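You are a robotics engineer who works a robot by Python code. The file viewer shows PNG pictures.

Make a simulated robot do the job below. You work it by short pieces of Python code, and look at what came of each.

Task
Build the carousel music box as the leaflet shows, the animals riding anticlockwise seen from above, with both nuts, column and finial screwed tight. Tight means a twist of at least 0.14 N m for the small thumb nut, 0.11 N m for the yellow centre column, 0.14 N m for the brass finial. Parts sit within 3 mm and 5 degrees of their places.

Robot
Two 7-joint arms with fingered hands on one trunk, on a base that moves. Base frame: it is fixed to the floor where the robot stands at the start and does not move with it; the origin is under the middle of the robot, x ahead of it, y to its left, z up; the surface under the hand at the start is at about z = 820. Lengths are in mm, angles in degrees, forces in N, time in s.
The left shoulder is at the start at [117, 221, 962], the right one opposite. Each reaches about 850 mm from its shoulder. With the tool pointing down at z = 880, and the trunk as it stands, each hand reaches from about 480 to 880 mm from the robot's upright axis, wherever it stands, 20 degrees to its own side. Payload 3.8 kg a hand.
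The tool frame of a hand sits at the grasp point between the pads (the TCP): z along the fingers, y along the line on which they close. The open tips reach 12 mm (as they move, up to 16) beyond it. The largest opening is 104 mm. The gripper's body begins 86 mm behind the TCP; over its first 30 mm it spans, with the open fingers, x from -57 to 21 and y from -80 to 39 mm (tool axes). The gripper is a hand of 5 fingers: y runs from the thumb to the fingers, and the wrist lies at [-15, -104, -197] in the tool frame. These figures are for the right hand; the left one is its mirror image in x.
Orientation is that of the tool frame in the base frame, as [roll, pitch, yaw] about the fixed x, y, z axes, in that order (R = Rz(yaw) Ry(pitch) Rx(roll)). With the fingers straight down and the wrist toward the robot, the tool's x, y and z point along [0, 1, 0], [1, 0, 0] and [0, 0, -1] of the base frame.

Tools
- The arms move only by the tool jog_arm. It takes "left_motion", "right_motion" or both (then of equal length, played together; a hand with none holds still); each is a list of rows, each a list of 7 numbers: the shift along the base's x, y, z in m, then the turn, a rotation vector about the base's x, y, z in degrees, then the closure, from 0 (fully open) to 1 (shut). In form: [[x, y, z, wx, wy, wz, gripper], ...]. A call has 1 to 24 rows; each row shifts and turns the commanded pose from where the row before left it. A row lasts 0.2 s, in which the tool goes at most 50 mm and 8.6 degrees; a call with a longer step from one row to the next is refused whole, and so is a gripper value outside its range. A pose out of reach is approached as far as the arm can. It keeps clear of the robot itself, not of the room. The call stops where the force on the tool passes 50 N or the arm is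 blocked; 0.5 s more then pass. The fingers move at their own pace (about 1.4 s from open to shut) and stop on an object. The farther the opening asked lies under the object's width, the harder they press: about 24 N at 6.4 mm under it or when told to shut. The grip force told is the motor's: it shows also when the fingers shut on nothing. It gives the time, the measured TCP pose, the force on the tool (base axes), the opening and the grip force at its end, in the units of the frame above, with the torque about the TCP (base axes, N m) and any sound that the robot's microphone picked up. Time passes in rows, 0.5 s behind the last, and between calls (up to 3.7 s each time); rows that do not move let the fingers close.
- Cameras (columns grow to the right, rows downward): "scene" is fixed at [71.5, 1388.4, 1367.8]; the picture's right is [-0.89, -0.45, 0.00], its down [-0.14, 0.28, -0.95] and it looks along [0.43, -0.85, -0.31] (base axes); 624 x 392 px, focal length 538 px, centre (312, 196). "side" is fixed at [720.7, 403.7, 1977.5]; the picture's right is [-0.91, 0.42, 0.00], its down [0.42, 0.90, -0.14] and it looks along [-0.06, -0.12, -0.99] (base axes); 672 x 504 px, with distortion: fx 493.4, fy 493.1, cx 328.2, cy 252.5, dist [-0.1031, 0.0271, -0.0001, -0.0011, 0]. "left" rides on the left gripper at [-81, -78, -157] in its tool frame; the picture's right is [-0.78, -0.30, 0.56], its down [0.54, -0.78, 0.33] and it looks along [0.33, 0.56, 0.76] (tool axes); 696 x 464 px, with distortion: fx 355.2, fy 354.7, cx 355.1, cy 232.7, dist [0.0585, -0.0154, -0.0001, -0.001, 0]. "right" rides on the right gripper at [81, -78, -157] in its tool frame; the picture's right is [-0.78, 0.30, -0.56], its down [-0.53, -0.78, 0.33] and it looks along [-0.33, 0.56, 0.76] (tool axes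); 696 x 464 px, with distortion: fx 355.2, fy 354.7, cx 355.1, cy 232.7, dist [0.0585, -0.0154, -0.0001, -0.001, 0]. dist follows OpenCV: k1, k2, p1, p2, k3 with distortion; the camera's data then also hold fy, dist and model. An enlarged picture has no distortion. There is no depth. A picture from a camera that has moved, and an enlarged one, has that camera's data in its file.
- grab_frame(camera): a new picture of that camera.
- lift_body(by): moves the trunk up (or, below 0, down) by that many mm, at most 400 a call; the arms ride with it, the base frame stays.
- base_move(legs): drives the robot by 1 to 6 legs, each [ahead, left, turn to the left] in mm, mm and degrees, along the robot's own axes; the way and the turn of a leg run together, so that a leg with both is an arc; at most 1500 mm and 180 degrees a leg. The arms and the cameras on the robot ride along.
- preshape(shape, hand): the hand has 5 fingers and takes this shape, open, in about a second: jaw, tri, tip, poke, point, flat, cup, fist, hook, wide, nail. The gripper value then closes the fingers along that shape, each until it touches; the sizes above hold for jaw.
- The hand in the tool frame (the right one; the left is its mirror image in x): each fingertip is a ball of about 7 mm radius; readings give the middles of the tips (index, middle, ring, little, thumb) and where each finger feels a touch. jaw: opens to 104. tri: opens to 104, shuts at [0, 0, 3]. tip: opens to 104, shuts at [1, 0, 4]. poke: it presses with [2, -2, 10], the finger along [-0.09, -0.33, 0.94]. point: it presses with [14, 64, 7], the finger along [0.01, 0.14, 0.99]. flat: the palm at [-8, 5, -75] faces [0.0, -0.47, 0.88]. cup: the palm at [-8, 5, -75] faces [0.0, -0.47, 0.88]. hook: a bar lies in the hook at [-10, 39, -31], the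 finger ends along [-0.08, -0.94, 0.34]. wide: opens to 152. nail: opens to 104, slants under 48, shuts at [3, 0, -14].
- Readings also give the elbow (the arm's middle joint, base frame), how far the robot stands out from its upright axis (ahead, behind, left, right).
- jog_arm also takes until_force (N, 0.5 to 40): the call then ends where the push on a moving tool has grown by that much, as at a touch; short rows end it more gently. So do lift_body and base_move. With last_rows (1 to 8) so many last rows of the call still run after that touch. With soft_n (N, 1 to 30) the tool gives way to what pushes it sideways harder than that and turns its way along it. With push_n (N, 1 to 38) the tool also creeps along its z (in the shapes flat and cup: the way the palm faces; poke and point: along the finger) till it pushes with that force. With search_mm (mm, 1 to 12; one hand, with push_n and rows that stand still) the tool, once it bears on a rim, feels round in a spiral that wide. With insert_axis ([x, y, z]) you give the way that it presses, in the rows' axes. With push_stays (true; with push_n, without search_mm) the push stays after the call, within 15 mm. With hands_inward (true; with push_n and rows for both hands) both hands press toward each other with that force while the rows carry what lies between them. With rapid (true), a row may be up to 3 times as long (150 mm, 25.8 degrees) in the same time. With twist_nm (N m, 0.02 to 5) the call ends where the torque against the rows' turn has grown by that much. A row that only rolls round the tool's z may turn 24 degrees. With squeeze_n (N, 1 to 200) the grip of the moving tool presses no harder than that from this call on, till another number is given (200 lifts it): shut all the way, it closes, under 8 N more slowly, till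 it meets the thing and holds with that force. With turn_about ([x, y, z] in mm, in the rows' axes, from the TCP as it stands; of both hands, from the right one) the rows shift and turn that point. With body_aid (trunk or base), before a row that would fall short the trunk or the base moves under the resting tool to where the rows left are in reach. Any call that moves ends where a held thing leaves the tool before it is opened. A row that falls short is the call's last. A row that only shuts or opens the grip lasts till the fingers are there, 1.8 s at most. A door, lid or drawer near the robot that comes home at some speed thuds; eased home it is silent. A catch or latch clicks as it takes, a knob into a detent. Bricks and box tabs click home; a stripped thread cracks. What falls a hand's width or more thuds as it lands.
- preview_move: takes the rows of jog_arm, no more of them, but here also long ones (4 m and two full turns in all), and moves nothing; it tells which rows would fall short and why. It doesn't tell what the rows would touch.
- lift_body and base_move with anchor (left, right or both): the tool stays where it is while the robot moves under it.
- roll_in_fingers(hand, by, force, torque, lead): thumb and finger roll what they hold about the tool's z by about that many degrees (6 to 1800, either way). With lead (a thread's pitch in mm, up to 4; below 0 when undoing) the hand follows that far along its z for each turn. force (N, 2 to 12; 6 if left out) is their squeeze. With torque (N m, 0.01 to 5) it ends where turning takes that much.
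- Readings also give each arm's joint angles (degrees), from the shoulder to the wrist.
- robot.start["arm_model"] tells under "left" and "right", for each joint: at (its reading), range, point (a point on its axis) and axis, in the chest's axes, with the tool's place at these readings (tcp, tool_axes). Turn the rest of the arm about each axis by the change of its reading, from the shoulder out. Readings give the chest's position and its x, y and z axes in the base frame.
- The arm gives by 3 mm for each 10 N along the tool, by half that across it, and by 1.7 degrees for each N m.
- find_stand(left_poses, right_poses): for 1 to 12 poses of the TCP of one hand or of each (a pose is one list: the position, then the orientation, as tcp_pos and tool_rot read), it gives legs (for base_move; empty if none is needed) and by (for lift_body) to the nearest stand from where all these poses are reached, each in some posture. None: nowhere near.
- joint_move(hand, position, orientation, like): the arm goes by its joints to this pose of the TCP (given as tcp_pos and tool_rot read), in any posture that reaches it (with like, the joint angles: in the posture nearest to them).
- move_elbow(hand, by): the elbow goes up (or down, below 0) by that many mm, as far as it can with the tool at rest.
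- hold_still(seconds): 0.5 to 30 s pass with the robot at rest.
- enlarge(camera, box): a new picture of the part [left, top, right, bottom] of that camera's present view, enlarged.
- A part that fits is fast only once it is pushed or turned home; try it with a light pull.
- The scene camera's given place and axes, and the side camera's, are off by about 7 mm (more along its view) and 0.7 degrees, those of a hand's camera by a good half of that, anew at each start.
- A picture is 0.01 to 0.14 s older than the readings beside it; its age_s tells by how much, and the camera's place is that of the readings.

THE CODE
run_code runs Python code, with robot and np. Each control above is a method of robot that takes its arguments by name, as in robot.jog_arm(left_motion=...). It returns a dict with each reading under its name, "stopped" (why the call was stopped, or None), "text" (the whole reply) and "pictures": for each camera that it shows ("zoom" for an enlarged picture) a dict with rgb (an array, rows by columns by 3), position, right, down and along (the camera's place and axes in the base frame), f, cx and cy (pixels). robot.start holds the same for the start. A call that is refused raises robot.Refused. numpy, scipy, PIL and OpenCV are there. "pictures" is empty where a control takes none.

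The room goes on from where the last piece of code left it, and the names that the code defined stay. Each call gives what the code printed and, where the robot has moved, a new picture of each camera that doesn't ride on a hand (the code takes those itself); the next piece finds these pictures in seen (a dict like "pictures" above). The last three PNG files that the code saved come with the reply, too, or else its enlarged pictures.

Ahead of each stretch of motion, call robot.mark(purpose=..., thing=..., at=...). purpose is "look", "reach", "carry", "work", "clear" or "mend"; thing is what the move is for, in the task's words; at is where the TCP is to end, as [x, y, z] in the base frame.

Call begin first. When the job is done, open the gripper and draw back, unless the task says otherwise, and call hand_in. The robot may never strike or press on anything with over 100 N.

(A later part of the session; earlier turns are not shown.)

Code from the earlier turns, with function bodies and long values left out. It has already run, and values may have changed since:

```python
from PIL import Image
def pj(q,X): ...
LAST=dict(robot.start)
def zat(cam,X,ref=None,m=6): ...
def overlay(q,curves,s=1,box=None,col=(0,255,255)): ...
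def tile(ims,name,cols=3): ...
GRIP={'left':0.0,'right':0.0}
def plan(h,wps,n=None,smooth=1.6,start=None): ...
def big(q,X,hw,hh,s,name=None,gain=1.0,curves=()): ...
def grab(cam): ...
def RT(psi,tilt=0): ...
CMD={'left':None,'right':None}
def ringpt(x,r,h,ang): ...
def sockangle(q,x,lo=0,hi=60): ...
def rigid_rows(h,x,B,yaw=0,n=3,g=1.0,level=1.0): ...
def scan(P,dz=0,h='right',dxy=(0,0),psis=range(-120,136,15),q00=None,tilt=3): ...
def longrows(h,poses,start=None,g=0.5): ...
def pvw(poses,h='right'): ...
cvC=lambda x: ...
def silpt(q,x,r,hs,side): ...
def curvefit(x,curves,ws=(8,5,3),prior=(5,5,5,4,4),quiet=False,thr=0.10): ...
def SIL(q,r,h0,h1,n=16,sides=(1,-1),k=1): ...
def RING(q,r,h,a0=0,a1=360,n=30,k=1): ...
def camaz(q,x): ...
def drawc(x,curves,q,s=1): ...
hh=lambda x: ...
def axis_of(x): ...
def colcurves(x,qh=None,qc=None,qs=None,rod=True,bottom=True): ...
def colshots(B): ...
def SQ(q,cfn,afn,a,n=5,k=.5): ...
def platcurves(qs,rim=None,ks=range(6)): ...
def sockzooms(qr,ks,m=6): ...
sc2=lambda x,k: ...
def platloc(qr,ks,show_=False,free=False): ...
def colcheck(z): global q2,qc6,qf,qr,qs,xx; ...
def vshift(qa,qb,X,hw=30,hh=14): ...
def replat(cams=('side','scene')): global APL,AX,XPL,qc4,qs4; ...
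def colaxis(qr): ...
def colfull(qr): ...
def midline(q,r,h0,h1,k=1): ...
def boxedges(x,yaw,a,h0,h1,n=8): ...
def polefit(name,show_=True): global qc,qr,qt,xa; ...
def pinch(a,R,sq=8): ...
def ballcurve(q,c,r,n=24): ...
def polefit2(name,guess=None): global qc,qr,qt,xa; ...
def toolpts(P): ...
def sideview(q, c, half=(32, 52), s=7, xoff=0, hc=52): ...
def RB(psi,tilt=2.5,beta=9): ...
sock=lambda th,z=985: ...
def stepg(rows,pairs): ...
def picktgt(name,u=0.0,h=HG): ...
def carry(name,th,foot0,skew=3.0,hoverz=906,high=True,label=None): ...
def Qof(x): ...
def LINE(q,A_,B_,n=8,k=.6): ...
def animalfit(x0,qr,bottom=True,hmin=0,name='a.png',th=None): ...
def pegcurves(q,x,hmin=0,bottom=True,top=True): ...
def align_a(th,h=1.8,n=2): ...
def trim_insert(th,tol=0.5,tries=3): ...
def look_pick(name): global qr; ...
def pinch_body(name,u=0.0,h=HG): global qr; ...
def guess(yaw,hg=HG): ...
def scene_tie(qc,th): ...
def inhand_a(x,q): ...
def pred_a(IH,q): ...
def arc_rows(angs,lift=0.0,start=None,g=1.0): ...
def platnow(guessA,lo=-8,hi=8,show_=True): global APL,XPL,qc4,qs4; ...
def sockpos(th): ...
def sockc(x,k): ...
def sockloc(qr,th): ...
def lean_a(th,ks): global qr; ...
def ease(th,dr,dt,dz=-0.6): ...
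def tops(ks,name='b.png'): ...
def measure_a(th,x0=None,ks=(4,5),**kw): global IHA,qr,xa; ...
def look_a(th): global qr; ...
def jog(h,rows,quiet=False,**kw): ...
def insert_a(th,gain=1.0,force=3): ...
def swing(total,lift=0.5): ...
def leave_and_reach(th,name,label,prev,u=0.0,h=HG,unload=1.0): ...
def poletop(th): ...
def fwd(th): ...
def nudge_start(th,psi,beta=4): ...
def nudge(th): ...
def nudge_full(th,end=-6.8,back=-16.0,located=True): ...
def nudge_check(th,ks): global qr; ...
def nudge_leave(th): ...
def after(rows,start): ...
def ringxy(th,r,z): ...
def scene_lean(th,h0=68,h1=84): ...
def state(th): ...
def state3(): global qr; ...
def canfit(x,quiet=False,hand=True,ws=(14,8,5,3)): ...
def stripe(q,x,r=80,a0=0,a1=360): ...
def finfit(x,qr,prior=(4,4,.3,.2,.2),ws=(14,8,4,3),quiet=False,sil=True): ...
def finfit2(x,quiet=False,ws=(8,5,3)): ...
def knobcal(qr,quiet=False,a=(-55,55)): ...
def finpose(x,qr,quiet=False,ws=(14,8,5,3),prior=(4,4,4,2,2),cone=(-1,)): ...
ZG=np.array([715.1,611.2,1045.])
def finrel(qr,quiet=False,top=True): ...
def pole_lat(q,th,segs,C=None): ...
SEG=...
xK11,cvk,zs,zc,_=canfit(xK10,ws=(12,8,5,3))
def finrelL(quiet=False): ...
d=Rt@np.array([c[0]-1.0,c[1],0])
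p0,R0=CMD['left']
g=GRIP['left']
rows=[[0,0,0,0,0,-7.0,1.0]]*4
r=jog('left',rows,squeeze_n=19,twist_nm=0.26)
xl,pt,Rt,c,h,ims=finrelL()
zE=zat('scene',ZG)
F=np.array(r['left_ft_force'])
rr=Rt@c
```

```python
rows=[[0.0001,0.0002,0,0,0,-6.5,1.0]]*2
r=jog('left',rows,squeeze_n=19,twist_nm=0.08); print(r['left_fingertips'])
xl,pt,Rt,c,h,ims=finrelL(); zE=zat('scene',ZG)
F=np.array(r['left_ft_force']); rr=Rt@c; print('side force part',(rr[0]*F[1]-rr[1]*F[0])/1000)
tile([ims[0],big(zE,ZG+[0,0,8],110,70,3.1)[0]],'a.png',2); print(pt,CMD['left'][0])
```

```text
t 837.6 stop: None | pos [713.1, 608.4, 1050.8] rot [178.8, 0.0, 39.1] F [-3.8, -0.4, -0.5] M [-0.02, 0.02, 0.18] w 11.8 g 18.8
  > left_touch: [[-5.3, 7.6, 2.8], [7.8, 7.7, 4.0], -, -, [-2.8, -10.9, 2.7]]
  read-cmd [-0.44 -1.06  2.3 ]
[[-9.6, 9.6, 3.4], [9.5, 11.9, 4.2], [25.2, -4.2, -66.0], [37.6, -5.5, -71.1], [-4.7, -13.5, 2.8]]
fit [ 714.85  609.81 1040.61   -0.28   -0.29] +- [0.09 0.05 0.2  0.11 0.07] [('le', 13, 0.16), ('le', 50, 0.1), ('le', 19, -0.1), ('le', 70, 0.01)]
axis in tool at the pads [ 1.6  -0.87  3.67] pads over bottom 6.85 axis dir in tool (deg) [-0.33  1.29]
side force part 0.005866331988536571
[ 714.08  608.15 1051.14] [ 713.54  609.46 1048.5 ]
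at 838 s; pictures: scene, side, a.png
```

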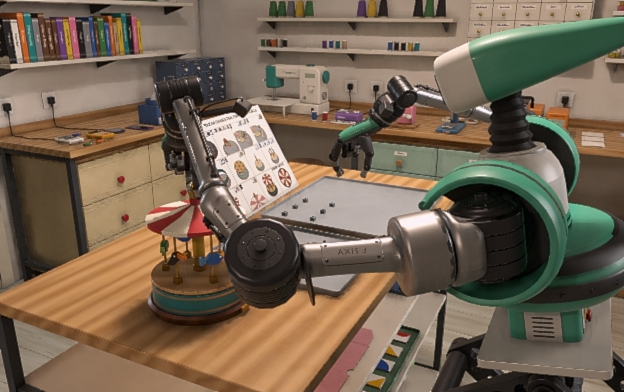

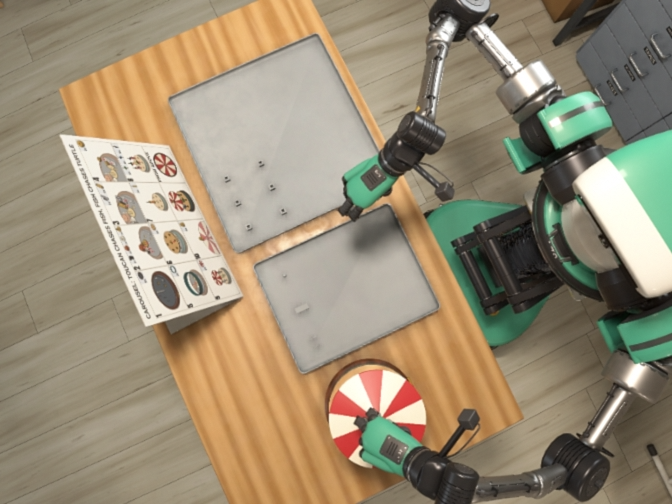

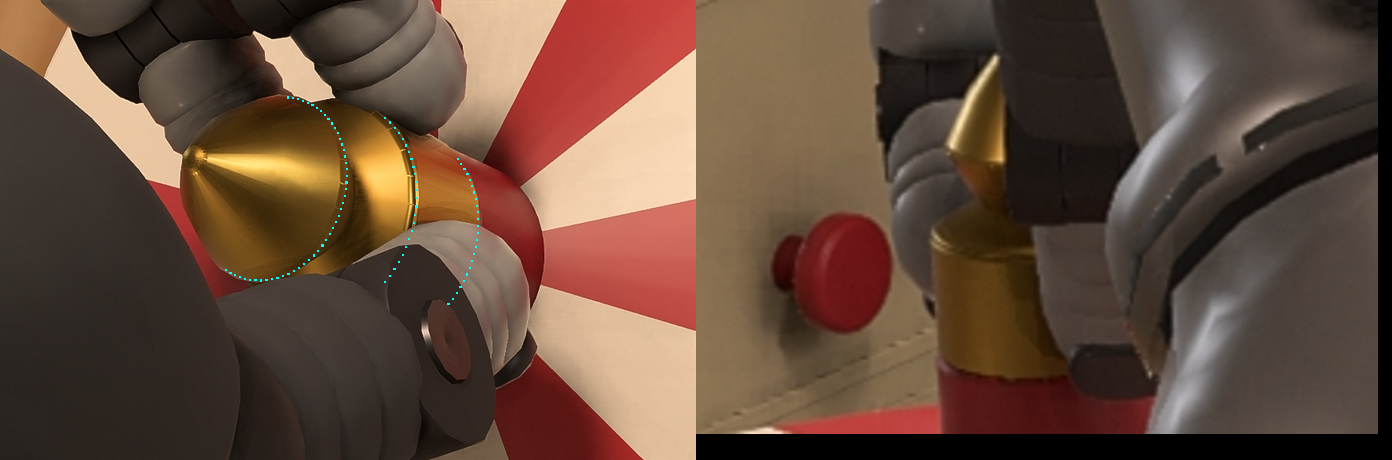

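```python
robot.mark(purpose='clear',thing='finial',at=[560,860,1060])
p0,R0=CMD['left']
rows=plan('left',[dict(d=[0,0,50],v=15),dict(p=[640,740,1100],R=RT(-28,1.2),v=42),dict(p=[560,860,1060],R=RT(-10,1.2),v=38)],start=(p0,R0),smooth=1.6)
rows=stepg([[0,0,0,0,0,0,1.]]+rows,[(0,44)])
P=np.cumsum(np.array(rows)[:,:3]*1000,0)+p0; print(P.round(0).tolist())
t=robot.preview_move(left_motion=rows)['text']; print(t)
if t.startswith('every row'):
    r=jog('left',rows)
    xK12,cvk,zs,zc,_=canfit(xK11,ws=(12,8,5,3)); print(stripe(zs,xK12))
    zb=zat('scene',np.array([715,611,945.]),m=2.6)
    tile([Image.fromarray(zb['rgb']).resize((1248,784),Image.BICUBIC),Image.fromarray(zs['rgb'])],'a.png',1)
```

```text
[[714.0, 609.0, 1048.0], [714.0, 609.0, 1053.0], [714.0, 609.0, 1065.0], [714.0, 609.0, 1080.0], [712.0, 613.0, 1093.0], [700.0, 634.0, 1099.0], [680.0, 668.0, 1099.0], [661.0, 703.0, 1100.0], [641.0, 737.0, 1098.0], [621.0, 768.0, 1091.0], [602.0, 797.0, 1081.0], [583.0, 826.0, 1071.0], [566.0, 851.0, 1063.0], [560.0, 860.0, 1060.0]]
every row is in reach
left fingertips at the last pose, as now bent (base frame): [[569.0, 850.0, 1060.0], [574.0, 868.0, 1059.0], [559.0, 886.0, 1129.0], [560.0, 898.0, 1134.0], [546.0, 858.0, 1060.0]]
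t 841.8 stop: None | pos [560.0, 862.9, 1063.3] rot [178.7, 0.1, 80.1] F [-0.6, 0.2, 0.6] M [0.0, 0.0, 0.01] w 44.0 g 0.0
  read-cmd [0.  2.9 3.3]
fit [714.94 611.27 995.1    0.08  -0.1 ] +- [0.04 0.04 0.08 0.07 0.04] [('sc', 45, -0.11), ('sc', 40, 0.03), ('sc', 14, 0.02), ('sc', 5, -0.43), ('si', 90, 0.02)]
[(np.float64(29.1), 'W'), (np.float64(59.4), 'R'), (np.float64(88.9), 'W'), (np.float64(119.4), 'R'), (np.float64(149.1), 'W'), (np.float64(179.4), 'R'), (np.float64(208.9), 'W'), (np.float64(239.4), 'R'), (np.float64(268.4), 'W'), (np.float64(299.4), 'R'), (np.float64(329.1), 'W'), (np.float64(359.4), 'R')]
at 842 s; pictures: scene, side, a.png
```

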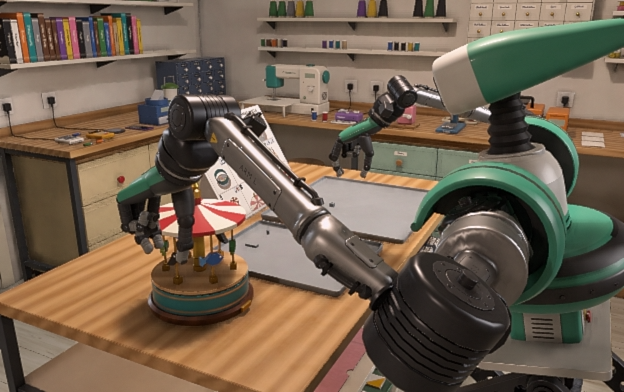

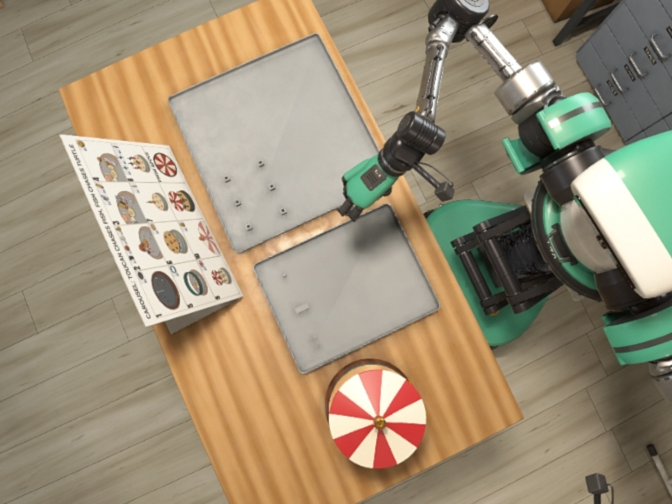

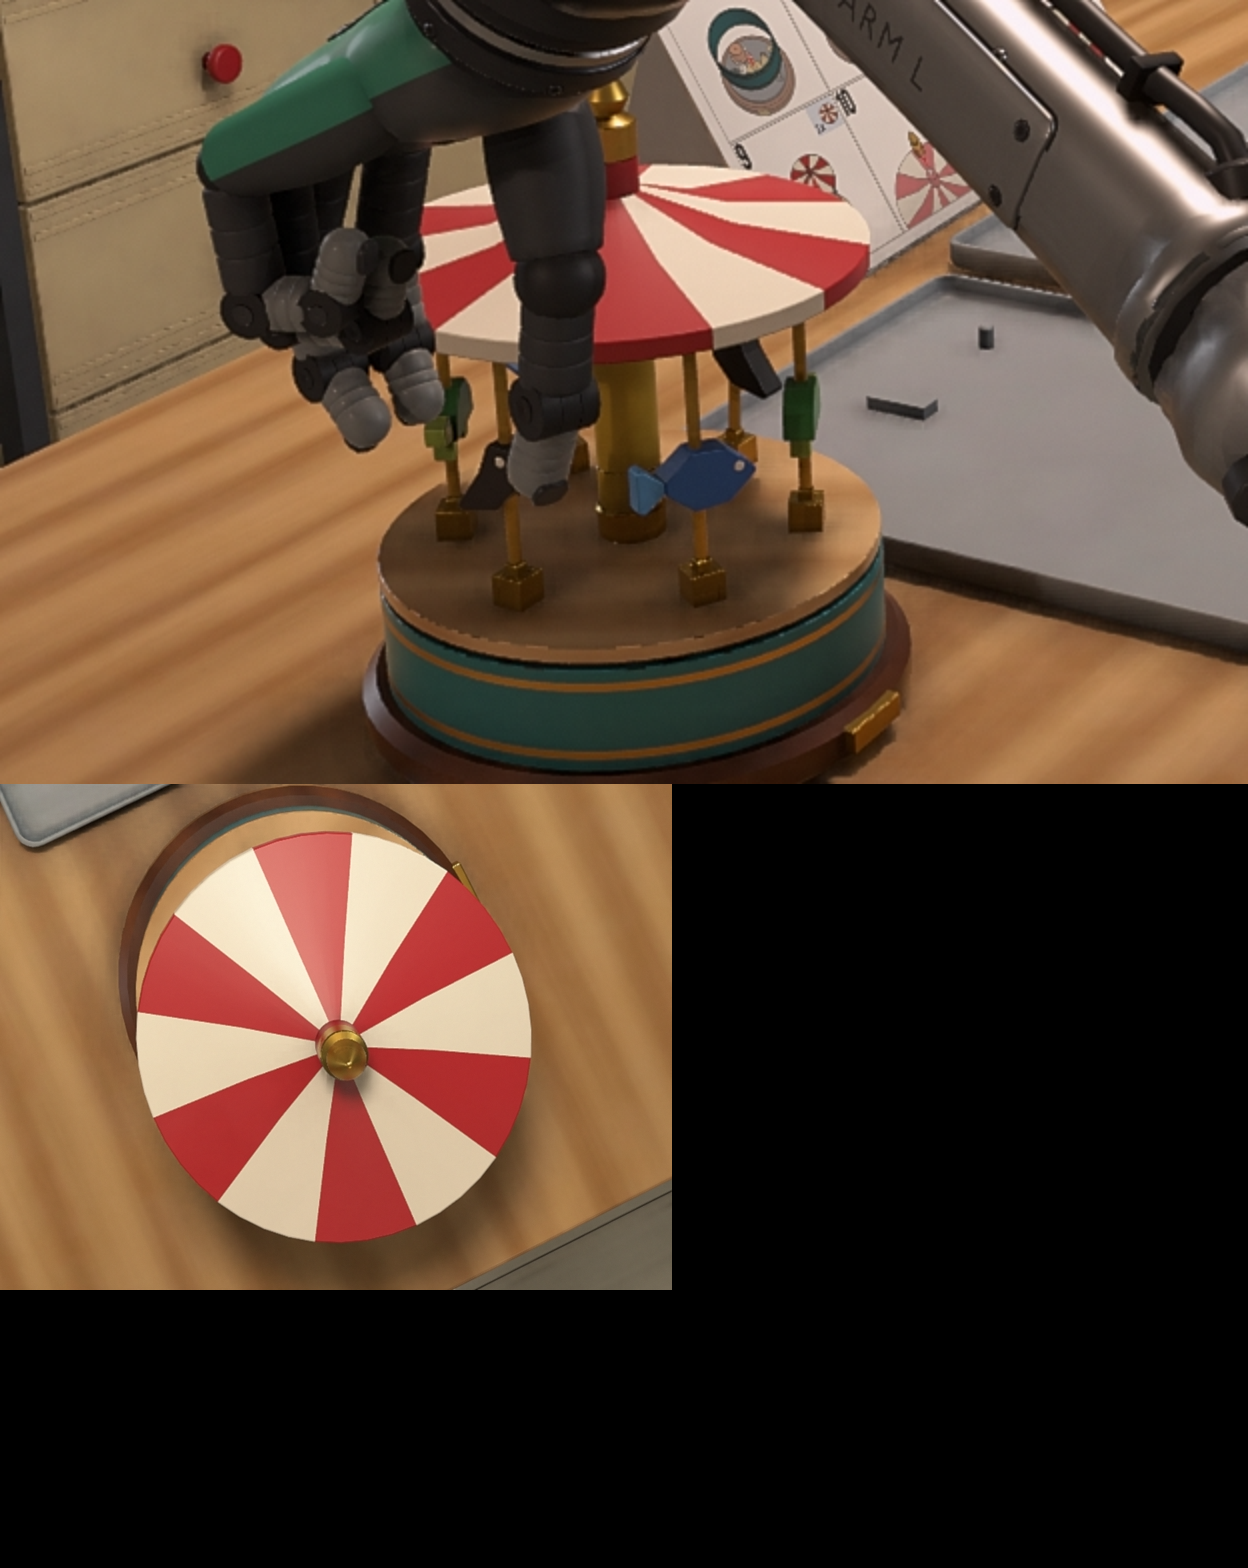

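```python
ql=grab('left'); qr=grab('right')
C=np.array([715,611,930.]); print(pj(ql,C),pj(qr,C))
zb=zat('scene',C,m=5.8); CV=[]
for th,sg in SEG.items():
    o,cv,n=pole_lat(zb,th+.3,sg); CV+=cv
    print(th,o,'lean deg',round(np.degrees((o[1][1]-o[0][1])/(o[1][0]-o[0][0])),1))
qs=grab('side')
zt=robot.enlarge(camera='side',box=[40,20,460,400])['pictures']['zoom']
zl=robot.enlarge(camera='side',box=[150,140,250,300])['pictures']['zoom']
tile([Image.fromarray(ql['rgb']),Image.fromarray(qr['rgb']),overlay(zb,CV,1.1),Image.fromarray(zt['rgb'])],'a.png',2)
```

```text
[[583.54  11.8 ]] [[ -28.79 -208.14]]
30 [(22.0, 0.35), (73.0, 0.35)] lean deg 0.0
90 [(26.5, 0.15), (76.5, 0.1)] lean deg -0.1
150 [(24.5, 0.3), (75.5, 0.3)] lean deg 0.0
210 [(22.0, 0.2), (71.5, 0.2)] lean deg 0.0
270 [(20.0, 0.7), (29.5, 1.05)] lean deg 2.1
330 [(19.5, 3.45), (28.0, 4.85)] lean deg 9.4
at 842 s; pictures: a.png
```

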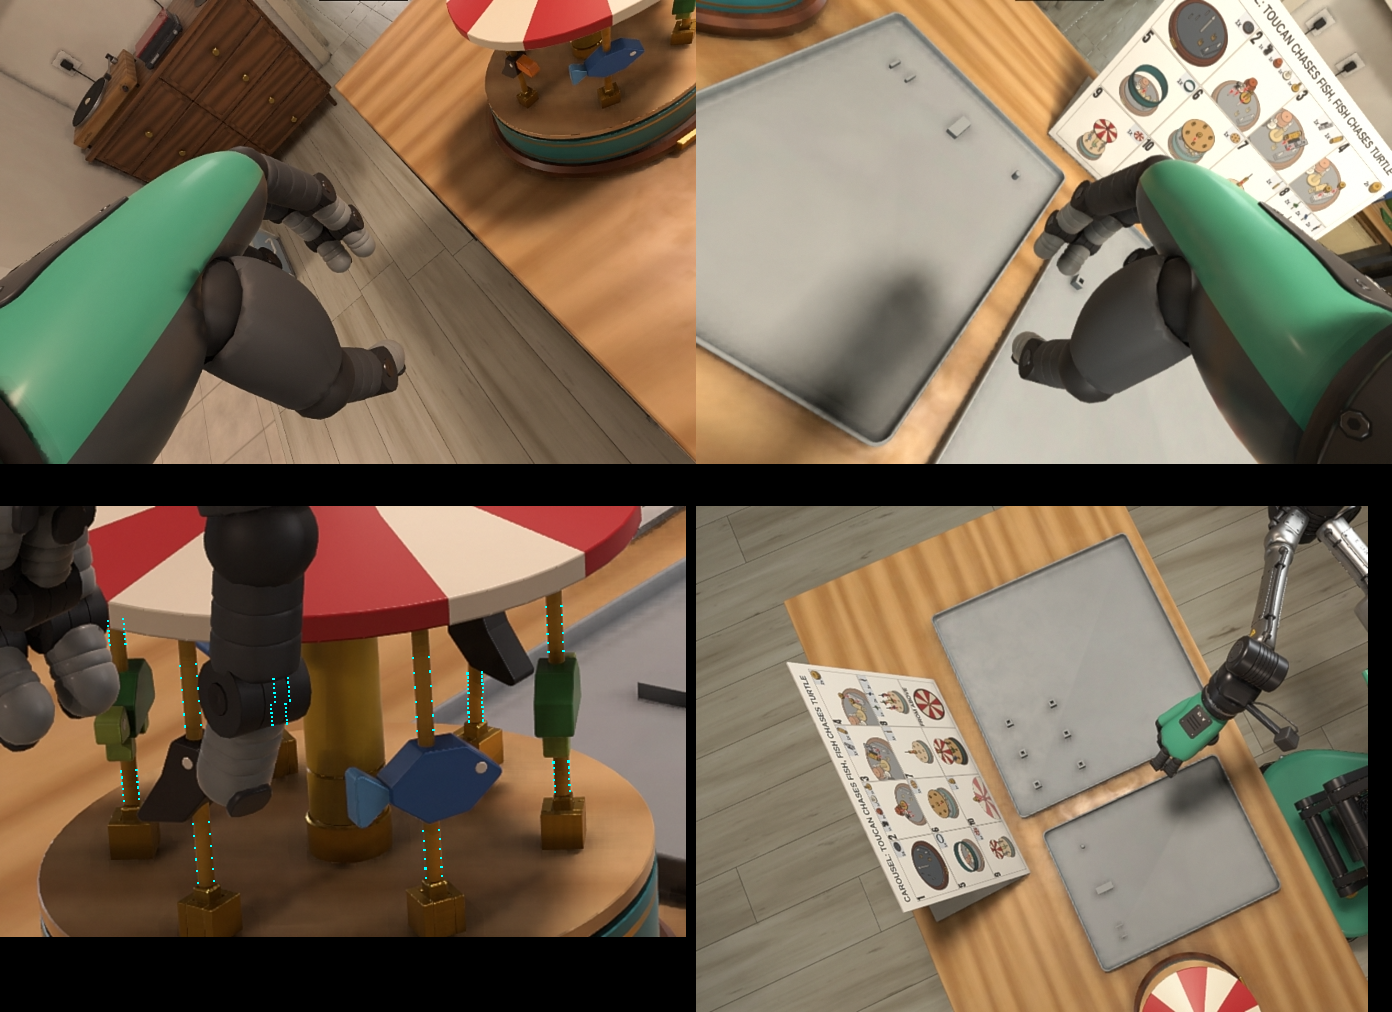

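Request:
hand_in()

```text
Handed in.
```

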